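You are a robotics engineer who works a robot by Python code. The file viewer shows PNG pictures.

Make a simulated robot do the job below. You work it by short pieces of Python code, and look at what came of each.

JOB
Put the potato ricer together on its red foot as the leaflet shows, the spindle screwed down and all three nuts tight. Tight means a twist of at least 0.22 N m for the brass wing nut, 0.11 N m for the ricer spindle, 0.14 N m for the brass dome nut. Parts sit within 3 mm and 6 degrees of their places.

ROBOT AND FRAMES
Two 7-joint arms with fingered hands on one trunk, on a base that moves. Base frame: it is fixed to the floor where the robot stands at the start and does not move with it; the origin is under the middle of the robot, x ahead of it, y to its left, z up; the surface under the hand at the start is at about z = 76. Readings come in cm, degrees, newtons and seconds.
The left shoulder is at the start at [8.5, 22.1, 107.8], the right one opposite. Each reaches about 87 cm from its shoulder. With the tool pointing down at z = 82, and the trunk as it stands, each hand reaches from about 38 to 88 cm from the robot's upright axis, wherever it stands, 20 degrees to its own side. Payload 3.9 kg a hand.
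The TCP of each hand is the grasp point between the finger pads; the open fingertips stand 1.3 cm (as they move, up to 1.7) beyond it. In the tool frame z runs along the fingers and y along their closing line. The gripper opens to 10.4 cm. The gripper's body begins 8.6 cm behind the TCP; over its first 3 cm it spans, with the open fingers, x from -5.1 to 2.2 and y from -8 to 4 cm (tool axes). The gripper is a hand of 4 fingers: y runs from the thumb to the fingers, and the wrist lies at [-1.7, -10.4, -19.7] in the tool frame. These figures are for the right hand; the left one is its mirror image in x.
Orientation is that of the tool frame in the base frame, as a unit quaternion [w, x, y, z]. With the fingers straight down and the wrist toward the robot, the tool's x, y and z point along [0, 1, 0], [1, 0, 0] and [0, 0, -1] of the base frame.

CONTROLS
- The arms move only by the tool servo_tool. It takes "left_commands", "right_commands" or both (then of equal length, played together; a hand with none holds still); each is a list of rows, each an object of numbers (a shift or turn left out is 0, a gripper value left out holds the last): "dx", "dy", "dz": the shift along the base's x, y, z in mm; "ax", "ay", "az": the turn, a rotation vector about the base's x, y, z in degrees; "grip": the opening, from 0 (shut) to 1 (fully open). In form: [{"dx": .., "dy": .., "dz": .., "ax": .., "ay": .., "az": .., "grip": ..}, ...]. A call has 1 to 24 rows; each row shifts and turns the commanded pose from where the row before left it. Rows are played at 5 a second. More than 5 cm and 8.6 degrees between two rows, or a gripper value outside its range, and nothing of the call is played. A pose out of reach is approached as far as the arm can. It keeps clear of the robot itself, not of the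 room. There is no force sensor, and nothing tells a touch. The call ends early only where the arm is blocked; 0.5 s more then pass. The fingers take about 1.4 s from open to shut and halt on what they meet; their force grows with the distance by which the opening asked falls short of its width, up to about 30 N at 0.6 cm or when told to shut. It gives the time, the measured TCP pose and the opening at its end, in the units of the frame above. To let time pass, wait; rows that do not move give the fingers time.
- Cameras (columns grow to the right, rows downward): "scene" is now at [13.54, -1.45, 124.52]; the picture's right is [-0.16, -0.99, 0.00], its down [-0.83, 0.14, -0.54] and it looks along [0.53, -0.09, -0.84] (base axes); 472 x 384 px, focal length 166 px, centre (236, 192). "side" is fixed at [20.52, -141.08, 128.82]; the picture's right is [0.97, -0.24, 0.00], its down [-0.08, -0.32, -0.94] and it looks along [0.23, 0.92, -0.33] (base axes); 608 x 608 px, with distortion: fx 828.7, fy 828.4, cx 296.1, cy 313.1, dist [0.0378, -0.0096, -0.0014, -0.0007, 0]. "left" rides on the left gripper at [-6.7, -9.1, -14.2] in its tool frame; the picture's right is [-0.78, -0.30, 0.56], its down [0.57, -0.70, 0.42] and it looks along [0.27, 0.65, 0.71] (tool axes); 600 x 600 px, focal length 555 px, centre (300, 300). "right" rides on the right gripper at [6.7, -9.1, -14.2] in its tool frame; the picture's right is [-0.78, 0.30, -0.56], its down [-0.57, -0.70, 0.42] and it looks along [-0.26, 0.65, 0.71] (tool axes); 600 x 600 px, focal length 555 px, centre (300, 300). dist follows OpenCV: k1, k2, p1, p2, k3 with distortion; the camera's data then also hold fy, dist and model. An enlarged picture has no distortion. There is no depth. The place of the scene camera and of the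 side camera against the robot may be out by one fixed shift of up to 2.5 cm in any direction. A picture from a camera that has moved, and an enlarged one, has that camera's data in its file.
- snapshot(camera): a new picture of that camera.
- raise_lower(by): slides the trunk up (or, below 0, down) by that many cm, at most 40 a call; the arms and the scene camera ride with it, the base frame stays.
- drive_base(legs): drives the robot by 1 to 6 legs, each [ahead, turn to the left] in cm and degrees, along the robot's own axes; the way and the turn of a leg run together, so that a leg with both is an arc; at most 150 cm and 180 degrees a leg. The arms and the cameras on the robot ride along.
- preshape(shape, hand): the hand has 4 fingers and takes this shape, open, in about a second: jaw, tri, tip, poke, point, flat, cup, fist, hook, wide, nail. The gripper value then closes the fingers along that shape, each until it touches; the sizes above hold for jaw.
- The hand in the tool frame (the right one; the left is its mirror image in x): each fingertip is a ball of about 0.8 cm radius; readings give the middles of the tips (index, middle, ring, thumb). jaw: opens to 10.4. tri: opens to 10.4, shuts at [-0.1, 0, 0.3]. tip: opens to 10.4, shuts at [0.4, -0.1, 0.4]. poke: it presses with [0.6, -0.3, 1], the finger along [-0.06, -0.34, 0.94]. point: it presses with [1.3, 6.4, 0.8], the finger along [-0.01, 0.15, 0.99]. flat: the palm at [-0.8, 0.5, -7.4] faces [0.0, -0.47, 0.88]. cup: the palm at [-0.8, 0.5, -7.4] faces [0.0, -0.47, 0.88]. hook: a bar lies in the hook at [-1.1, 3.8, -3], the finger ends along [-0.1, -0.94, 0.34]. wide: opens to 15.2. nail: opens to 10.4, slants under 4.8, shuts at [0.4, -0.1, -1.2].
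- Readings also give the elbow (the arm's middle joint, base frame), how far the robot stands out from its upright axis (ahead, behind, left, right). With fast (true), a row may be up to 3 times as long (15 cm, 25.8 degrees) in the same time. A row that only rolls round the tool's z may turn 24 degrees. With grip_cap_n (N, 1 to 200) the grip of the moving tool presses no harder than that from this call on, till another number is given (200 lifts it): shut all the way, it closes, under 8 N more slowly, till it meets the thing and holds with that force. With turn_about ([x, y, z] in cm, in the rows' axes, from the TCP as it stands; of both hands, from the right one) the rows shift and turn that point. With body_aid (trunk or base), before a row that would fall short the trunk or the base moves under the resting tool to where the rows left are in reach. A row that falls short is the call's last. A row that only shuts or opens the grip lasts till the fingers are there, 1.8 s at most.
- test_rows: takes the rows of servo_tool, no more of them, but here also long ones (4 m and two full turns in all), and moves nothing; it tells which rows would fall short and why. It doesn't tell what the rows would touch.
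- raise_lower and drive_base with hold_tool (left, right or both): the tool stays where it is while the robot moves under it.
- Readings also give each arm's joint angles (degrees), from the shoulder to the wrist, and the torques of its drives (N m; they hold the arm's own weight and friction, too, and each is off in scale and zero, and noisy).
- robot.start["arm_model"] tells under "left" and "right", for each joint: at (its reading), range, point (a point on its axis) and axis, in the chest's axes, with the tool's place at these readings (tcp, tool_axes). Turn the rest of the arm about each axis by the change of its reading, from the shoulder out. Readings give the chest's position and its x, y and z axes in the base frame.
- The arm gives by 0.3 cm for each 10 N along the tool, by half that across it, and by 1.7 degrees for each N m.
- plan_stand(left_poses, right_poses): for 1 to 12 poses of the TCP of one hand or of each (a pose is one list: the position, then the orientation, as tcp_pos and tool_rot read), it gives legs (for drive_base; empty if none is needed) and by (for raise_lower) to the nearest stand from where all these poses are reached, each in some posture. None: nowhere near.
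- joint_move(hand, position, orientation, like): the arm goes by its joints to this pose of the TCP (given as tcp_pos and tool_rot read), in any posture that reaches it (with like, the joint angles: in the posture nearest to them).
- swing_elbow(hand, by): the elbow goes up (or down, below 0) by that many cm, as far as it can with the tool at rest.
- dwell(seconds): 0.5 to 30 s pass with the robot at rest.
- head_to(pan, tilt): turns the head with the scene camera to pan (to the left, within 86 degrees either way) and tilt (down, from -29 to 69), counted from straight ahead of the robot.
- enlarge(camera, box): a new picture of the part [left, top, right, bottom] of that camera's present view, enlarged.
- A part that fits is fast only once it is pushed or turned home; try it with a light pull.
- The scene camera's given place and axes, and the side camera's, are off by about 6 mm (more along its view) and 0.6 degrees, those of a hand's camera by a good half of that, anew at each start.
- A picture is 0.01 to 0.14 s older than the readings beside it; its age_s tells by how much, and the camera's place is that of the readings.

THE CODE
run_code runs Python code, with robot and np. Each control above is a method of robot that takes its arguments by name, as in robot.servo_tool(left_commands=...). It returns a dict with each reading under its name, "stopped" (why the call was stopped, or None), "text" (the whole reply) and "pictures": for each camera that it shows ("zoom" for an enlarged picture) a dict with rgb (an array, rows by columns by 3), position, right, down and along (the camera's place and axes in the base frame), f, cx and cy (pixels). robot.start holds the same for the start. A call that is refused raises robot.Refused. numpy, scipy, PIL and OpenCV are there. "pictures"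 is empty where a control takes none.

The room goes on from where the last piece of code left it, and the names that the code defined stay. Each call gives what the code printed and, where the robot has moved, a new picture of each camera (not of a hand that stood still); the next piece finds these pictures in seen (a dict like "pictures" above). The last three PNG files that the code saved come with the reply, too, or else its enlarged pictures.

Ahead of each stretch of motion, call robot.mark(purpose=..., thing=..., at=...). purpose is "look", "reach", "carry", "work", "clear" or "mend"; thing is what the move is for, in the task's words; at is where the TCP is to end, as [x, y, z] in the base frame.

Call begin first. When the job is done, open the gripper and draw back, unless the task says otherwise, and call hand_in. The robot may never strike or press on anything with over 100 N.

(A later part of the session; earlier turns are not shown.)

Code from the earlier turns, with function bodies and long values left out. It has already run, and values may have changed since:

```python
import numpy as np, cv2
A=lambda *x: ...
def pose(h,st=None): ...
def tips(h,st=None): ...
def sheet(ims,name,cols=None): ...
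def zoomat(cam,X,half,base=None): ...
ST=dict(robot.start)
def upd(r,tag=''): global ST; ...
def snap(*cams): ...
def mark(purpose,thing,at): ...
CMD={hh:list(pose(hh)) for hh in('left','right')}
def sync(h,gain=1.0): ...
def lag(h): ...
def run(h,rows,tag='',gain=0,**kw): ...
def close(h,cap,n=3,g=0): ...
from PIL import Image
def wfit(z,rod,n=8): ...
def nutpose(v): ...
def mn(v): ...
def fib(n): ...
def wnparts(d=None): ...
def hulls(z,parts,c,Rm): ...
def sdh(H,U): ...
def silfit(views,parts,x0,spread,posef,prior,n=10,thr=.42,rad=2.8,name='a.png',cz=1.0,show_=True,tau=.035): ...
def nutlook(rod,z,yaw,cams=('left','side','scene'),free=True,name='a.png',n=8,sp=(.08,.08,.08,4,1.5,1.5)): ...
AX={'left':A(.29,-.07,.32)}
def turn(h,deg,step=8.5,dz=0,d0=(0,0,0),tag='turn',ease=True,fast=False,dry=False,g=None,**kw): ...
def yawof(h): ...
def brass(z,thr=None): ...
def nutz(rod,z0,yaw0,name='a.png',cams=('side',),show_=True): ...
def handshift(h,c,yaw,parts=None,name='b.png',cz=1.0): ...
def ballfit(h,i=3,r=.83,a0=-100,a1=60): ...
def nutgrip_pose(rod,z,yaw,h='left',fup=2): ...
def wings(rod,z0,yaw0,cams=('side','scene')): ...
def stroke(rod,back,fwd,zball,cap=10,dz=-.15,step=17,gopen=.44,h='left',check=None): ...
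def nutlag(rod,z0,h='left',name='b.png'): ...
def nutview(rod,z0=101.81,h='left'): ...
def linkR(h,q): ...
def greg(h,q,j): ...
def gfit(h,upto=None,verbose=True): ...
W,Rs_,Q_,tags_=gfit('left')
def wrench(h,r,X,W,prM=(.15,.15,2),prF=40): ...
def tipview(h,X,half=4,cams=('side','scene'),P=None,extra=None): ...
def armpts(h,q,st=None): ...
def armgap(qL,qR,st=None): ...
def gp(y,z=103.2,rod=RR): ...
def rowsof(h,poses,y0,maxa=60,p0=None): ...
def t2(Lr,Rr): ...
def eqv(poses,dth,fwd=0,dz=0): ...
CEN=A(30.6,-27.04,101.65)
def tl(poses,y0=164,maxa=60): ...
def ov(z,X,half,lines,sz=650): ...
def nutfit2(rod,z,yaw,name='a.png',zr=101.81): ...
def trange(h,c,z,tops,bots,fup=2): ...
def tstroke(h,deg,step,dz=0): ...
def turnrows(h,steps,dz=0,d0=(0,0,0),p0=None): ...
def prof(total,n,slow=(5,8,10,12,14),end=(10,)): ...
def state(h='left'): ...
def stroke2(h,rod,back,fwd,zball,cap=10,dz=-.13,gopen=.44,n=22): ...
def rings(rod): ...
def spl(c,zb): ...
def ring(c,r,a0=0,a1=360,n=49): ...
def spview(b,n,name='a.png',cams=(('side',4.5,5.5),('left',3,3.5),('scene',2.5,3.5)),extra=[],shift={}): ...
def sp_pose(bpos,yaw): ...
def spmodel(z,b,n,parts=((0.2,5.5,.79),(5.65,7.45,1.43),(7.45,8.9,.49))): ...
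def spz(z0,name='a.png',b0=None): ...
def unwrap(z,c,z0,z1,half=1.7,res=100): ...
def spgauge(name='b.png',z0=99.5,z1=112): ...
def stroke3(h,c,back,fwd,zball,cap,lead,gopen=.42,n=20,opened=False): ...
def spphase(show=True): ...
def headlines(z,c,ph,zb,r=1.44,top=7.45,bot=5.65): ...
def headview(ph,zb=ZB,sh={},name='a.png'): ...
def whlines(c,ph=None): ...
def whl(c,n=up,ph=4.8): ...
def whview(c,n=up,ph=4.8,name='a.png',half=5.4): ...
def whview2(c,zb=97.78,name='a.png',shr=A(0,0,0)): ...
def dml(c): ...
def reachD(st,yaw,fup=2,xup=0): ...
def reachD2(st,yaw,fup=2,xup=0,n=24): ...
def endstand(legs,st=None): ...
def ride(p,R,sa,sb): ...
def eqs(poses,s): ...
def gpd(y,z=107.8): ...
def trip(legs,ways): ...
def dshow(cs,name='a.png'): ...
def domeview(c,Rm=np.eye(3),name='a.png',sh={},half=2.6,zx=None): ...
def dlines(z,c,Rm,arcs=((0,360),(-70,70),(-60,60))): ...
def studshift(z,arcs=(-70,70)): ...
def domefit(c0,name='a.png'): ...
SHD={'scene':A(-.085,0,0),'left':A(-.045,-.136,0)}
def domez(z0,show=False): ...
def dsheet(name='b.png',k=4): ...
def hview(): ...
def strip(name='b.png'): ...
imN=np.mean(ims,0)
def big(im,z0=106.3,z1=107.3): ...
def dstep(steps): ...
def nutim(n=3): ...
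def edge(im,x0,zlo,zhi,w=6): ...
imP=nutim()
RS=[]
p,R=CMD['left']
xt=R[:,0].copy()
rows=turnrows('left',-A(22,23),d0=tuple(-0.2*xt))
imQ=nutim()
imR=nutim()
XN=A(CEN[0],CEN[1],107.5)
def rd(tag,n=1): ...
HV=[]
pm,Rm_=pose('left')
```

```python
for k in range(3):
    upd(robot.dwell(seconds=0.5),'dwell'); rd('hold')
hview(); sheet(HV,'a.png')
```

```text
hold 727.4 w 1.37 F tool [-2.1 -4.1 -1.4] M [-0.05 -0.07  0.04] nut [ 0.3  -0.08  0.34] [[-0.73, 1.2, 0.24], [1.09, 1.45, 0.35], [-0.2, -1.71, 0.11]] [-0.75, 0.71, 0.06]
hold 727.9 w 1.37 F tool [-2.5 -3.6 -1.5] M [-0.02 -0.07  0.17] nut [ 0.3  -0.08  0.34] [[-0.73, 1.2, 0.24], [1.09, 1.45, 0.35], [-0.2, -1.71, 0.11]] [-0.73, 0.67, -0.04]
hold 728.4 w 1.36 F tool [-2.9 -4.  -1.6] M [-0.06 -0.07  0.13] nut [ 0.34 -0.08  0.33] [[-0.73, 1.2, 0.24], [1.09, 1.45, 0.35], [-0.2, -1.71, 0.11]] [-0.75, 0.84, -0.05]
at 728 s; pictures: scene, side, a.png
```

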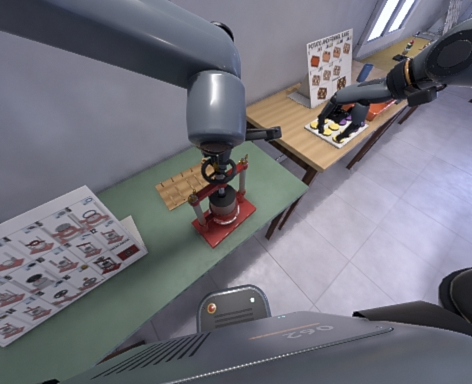

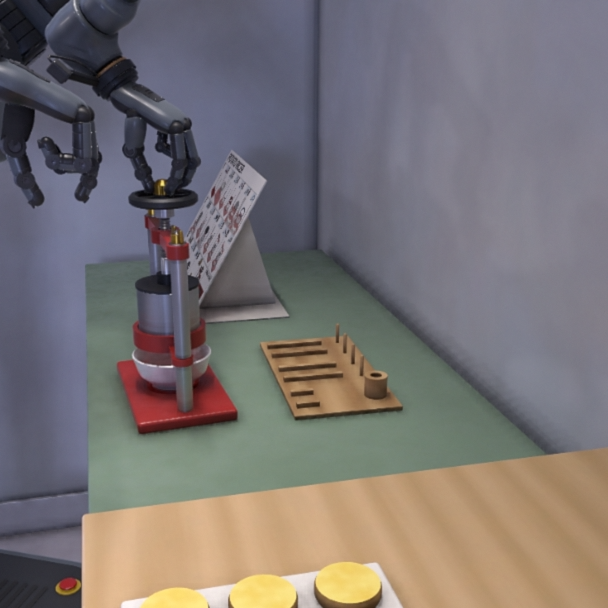

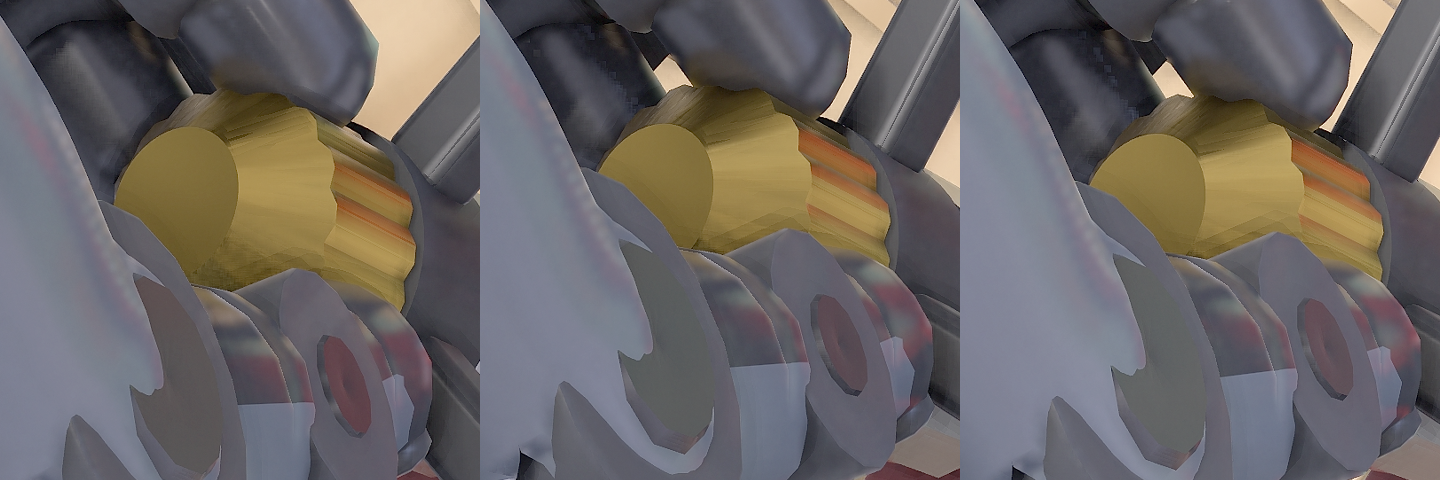

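```python
run('left',[dict(grip=.36)],'open'); rd('open')
for k in range(2):
    upd(robot.dwell(seconds=0.5),'dwell'); rd('open')
```

```text
[open] lag [-0.15  0.01 -0.04] [ 0.26  0.17 -0.01] w 3.92
open 729.9 w 3.92 F tool [-0.2 -1.2 -3.9] M [-0.01 -0.08 -0.03] nut [ 0.38 -0.17  0.31] [[-0.85, 2.66, 0.47], [1.05, 2.64, 0.45], [-0.02, -2.89, 0.24]] [0.0, 0.11, 0.17]
open 730.5 w 3.92 F tool [ 0.1 -1.3 -4.2] M [-0.04 -0.07 -0.01] nut [ 0.39 -0.17  0.31] [[-0.85, 2.66, 0.47], [1.05, 2.64, 0.45], [-0.02, -2.89, 0.24]] [-0.02, 0.09, 0.14]
open 731.0 w 3.92 F tool [-0.1 -1.6 -4.2] M [-0.02 -0.09 -0.02] nut [ 0.4  -0.17  0.31] [[-0.85, 2.66, 0.47], [1.05, 2.64, 0.45], [-0.02, -2.89, 0.24]] [-0.05, 0.12, 0.16]
at 731 s; pictures: scene, left, side
```

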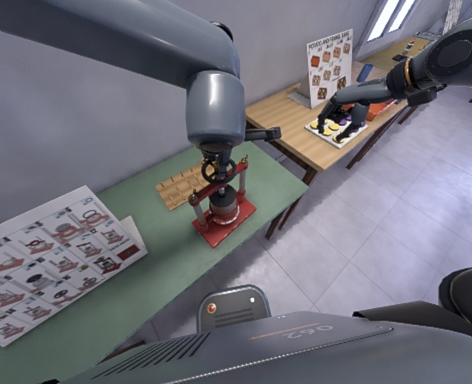

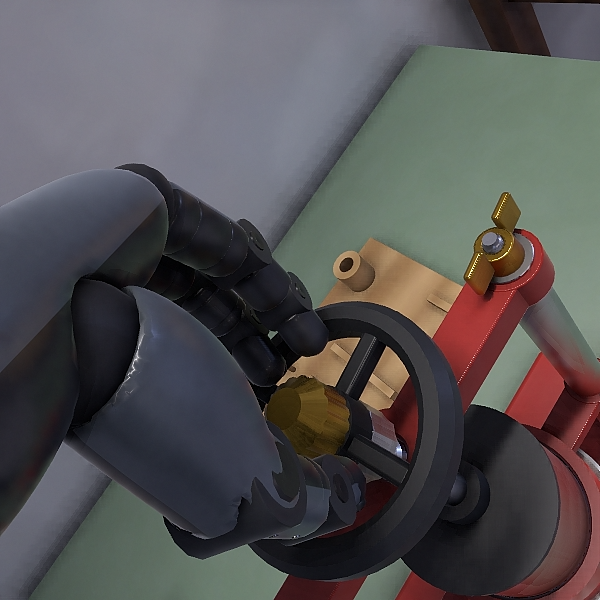

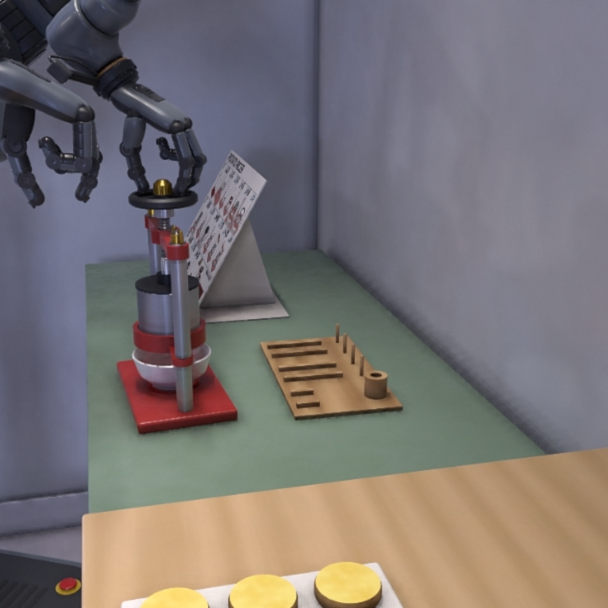

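```python
p,R=CMD['left']; xt=R[:,0].copy(); xt[2]=0
mark('work','brass dome nut',A(CEN[0],CEN[1],107.8))
d=0.22*xt*10
run('left',[dict(dx=d[0],dy=d[1],dz=-0.3),dict(grip=0),dict(dx=0),dict(dx=0)],'close',grip_cap_n=30); rd('closed'); HV=[]; hview()
pm,Rm_=pose('left'); a_=(XN-pm)@Rm_
AX['left']=A(0.17,-0.15,0.35)
if abs(a_[0]-.17)<.2:
    run('left',turnrows('left',-A(13.,13.)),'twist',fast=True); rd('twist'); hview()
    for k in range(2):
        upd(robot.dwell(seconds=0.5),'dwell'); rd('hold')
    hview()
sheet(HV,'a.png')
```

```text
[close] lag [-0.37 -0.02 -0.13] [ 0.26  0.17 -0.01] w 1.76
closed 733.0 w 1.76 F tool [-0.8 -1.6 -3.6] M [-0.01 -0.05 -0.05] nut [0.28 0.02 0.19] [[-0.83, 1.27, 0.27], [1.09, 1.44, 0.28], [0.0, -1.91, 0.25]] [-0.13, 0.31, 0.17]
  [twist] lag [ 0.02  0.17 -0.  ] [ 0.05 -0.17  0.15] w 1.35
twist 733.9 w 1.35 F tool [ 5.4 -2.6 -4.4] M [ 0.08 -0.15  0.24] nut [-0.08 -0.15  0.31] [[-0.82, 1.5, 0.4], [1.18, 1.04, 0.3], [-0.28, -1.84, 0.25]] [0.39, -1.7, 0.27]
hold 734.4 w 1.27 F tool [ 4.  -2.2 -2.1] M [ 0.07 -0.14  0.22] nut [-0.08 -0.15  0.32] [[-0.82, 1.5, 0.4], [1.18, 1.04, 0.3], [-0.1, -1.83, 0.2]] [0.27, -1.45, 0.24]
hold 734.9 w 1.27 F tool [ 4.3 -2.4 -2.2] M [ 0.03 -0.15  0.24] nut [-0.08 -0.15  0.32] [[-0.82, 1.5, 0.4], [1.18, 1.04, 0.3], [-0.1, -1.83, 0.2]] [0.31, -1.49, 0.21]
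at 735 s; pictures: scene, left, side, a.png
```

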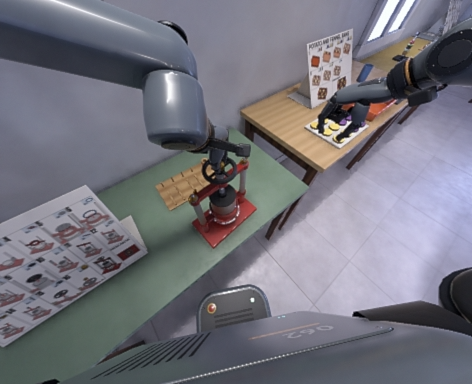

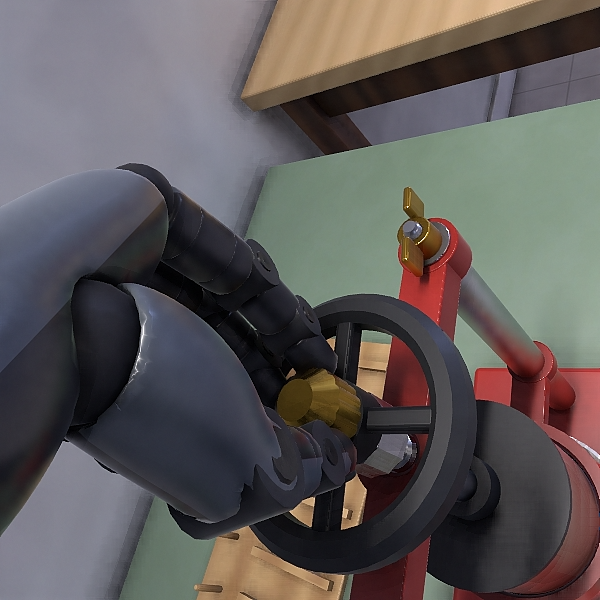

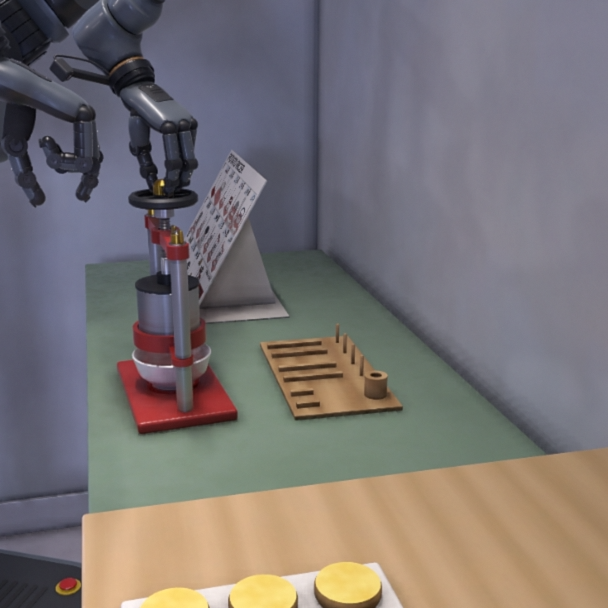

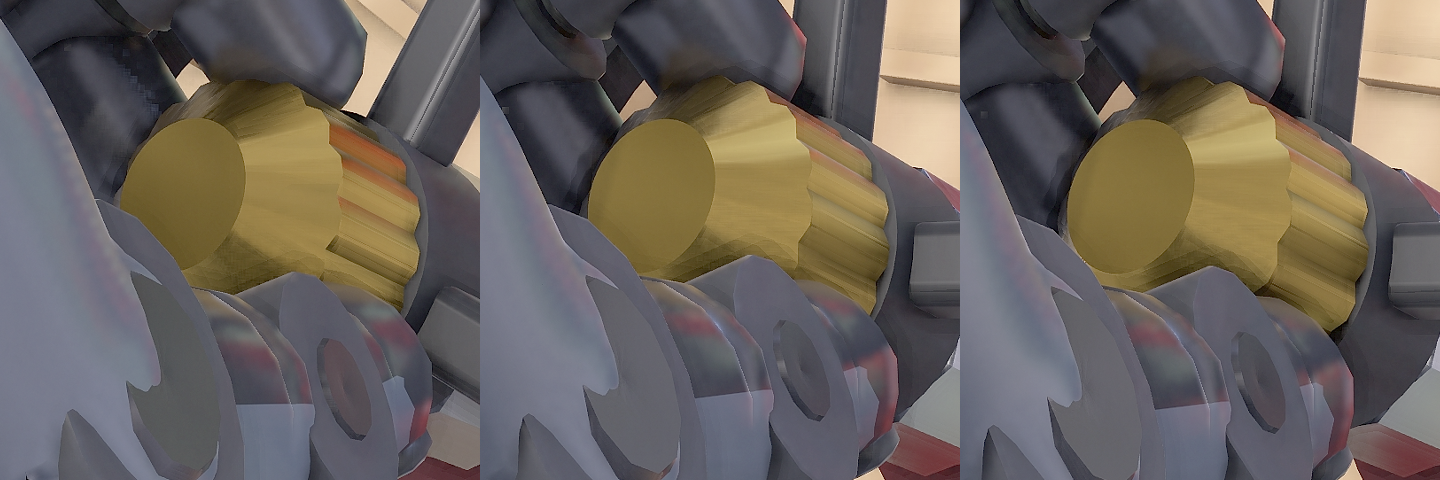

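```python
mark('clear','brass dome nut',A(27,-16,118))
run('left',[dict(grip=.42)],'open'); rd('open')
p,R=CMD['left']; print(p, yawof('left'), ST['left_elbow'], ST['left_joint angles'], ST['robot x, y, heading'])
Lr=[dict(dz=15,grip=.45),dict(dz=30,grip=.6),dict(dz=30,dx=-3,dy=12,grip=.8,az=8),dict(dz=20,dx=-8,dy=30,grip=1,az=8),dict(dz=8,dx=-10,dy=38,az=8),dict(dx=-8,dy=32,az=8),dict(dx=-4,dy=15,az=4)]
print(t2(Lr,[dict(grip=.3)]))
```

```text
[open] lag [-0.14  0.01 -0.09] [0.04 0.19 0.04] w 4.33
open 736.7 w 4.33 F tool [-0.9 -0.6 -2.4] M [ 0.05 -0.12  0.06] nut [ 0.14 -0.16  0.22] [[-0.93, 2.89, 0.35], [1.1, 3.05, 0.34], [-0.13, -3.18, 0.27]] [0.1, -0.2, 0.14]
[ 30.732 -27.271 107.811] -49.66320559220109 [34.28, 10.34, 143.49] [122.3, 53.3, -105.1, 117.4, -101.0, 51.2, -104.1] [-8.11, -2.64, -28.8]
every row is in reach
at 737 s; pictures: scene, left, side
```

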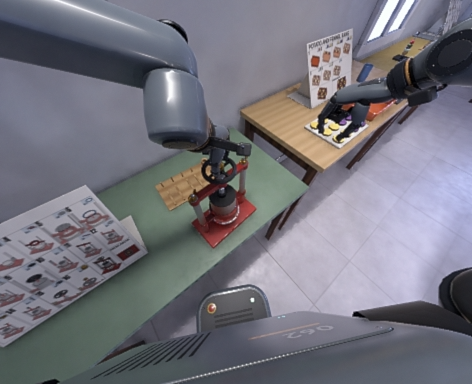

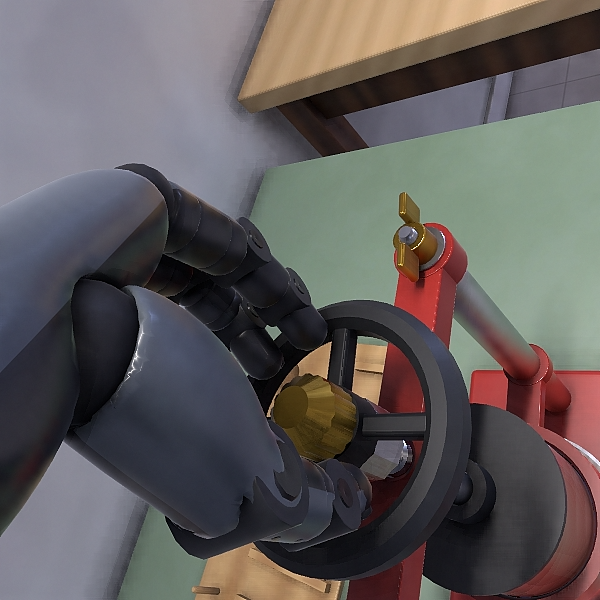

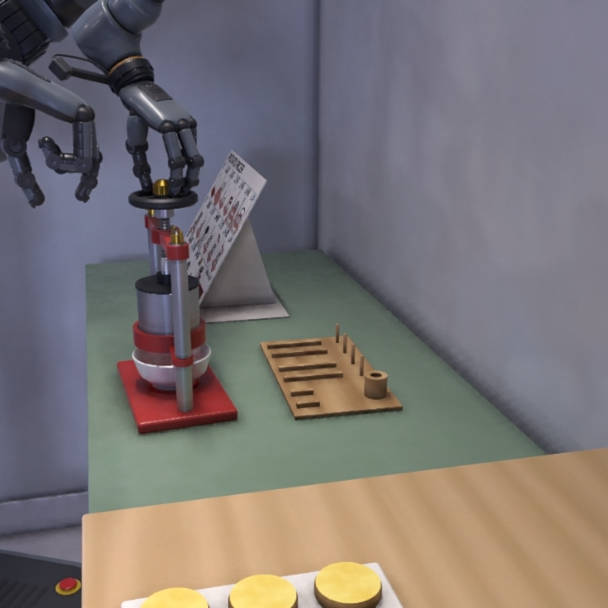

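```python
Rr=[dict(grip=g) for g in (.3,.45,.6,.75,.9,1,1)]
tot=sum(A(r.get('dx',0),r.get('dy',0),r.get('dz',0)) for r in Lr)/10
mark('clear','brass dome nut',CMD['left'][0]+tot)
r=upd(robot.servo_tool(left_commands=Lr,right_commands=Rr),'clear'); print(r['stopped'],r['left_tcp_pos'],r['right_tcp_pos'],r['left_width'],r['right_width'])
sync('left')
snap('side'); snap('scene')
z1=zoomat('side',A(CEN[0],CEN[1],92.5),18); z2=zoomat('side',A(CEN[0],CEN[1],104),6.5); z3=zoomat('scene',A(CEN[0],CEN[1],96),17)
sheet([Image.fromarray(np.clip(255*(z['rgb']/255.)**.75,0,255).astype('uint8')).resize((660,660)) for z in (z1,z2,z3)],'a.png')
```

```text
None [27.48, -14.52, 118.02] [18.07, -54.78, 112.12] 9.63 9.17
at 739 s; pictures: scene, right, left, side, a.png
```

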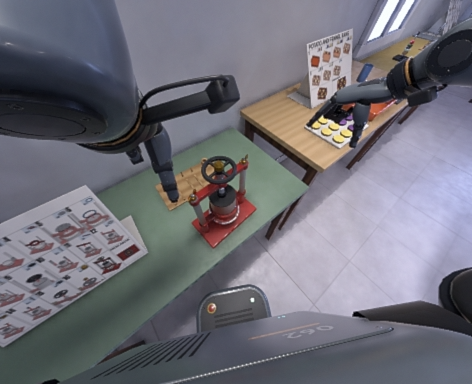

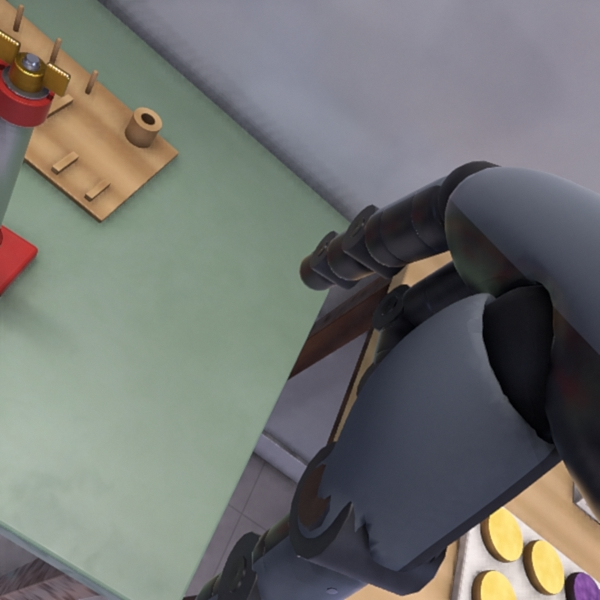

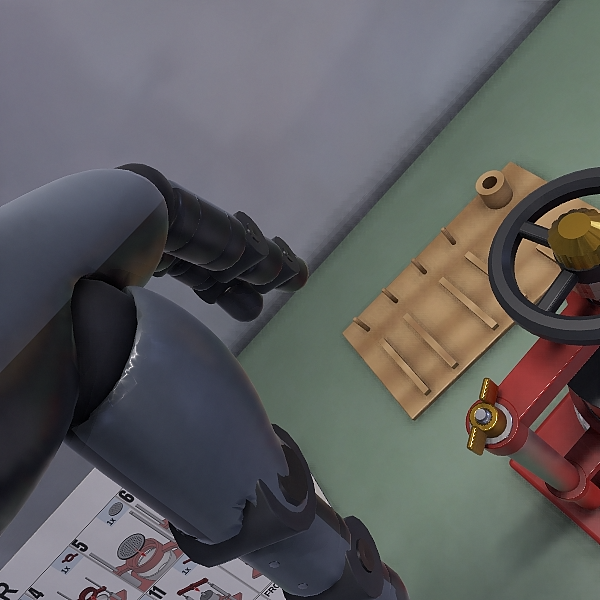

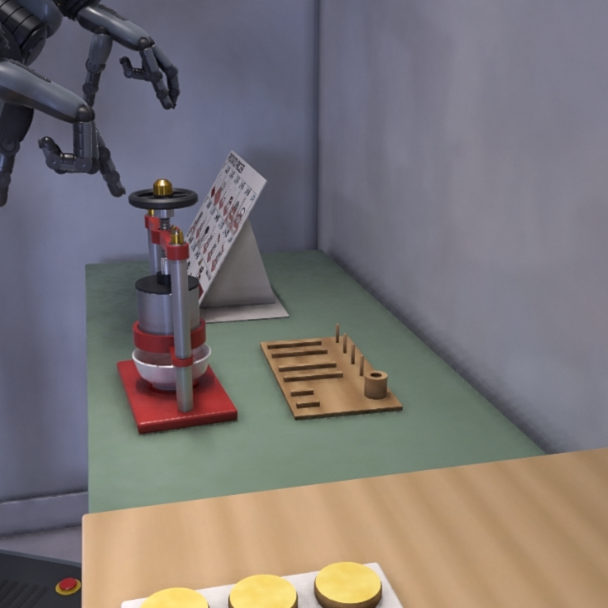

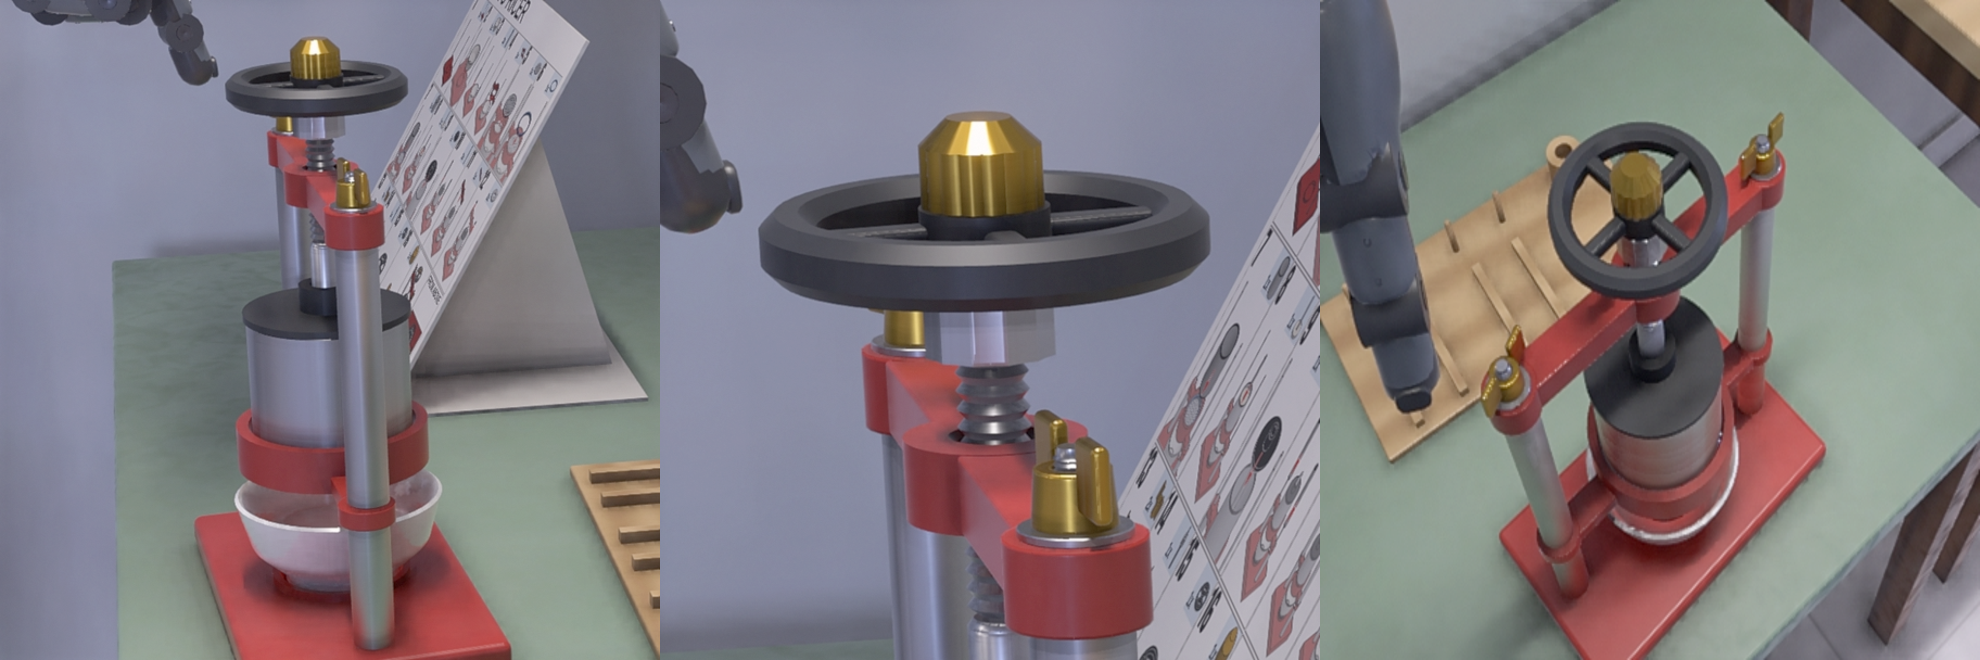

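```python
imS=nutim()
for x0 in (-.22,.17): print(x0,'base',round(edge(imR,x0,106.38,106.6),4),round(edge(imS,x0,106.38,106.6),4))
z=robot.enlarge(camera='scene',box=[0,180,170,350])['pictures']['zoom']
Image.fromarray(z['rgb']).resize((1100,1100),Image.LANCZOS).save('a.png')
z=robot.enlarge(camera='side',box=[70,130,450,510])['pictures']['zoom']
Image.fromarray(np.clip(255*(z['rgb']/255.)**.75,0,255).astype('uint8')).resize((1000,1000),Image.LANCZOS).save('b.png')
print((tips('left')).round(1).tolist(),(tips('right')).round(1).tolist())
```

```text
-0.22 base 106.4427 106.4427
0.17 base 106.4457 106.4459
[[32.7, -17.1, 117.7], [33.5, -14.8, 117.8], [27.4, -11.6, 123.5], [21.5, -13.0, 117.9]] [[23.7, -53.2, 111.9], [17.7, -55.9, 116.7], [17.4, -57.8, 117.4], [12.1, -55.2, 111.9]]
at 743 s; pictures: a.png, b.png
```

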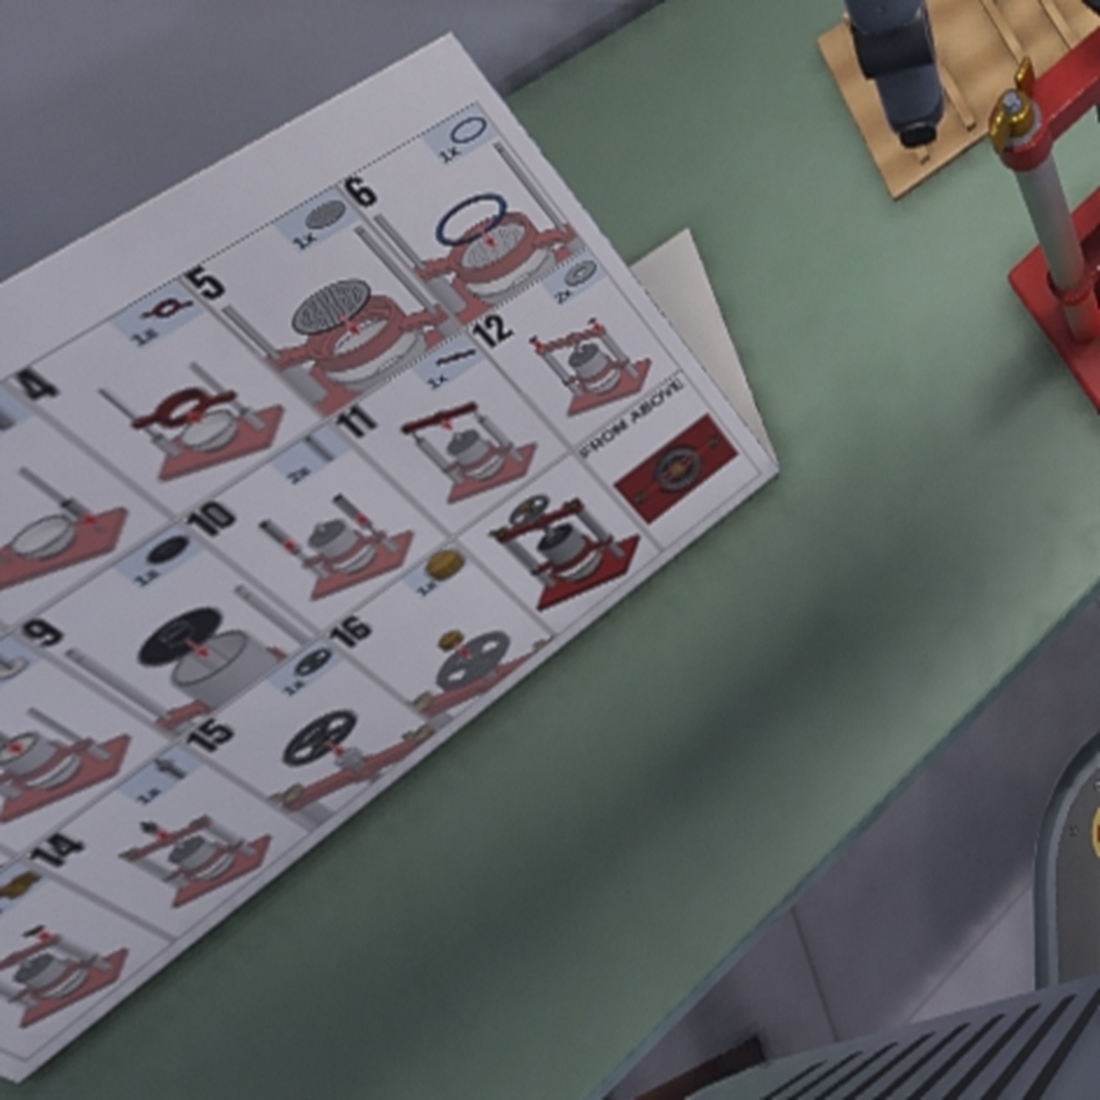

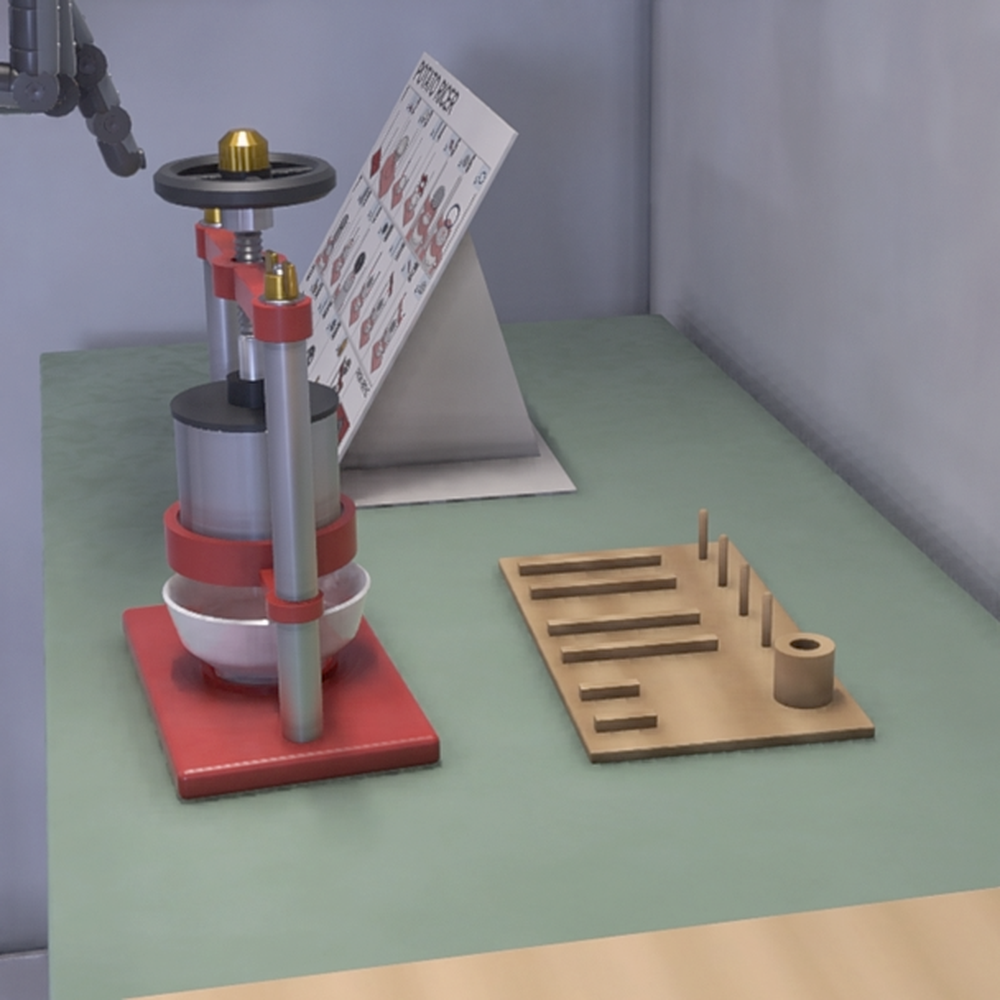

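Request:
hand_in()

```text
Handed in.
```

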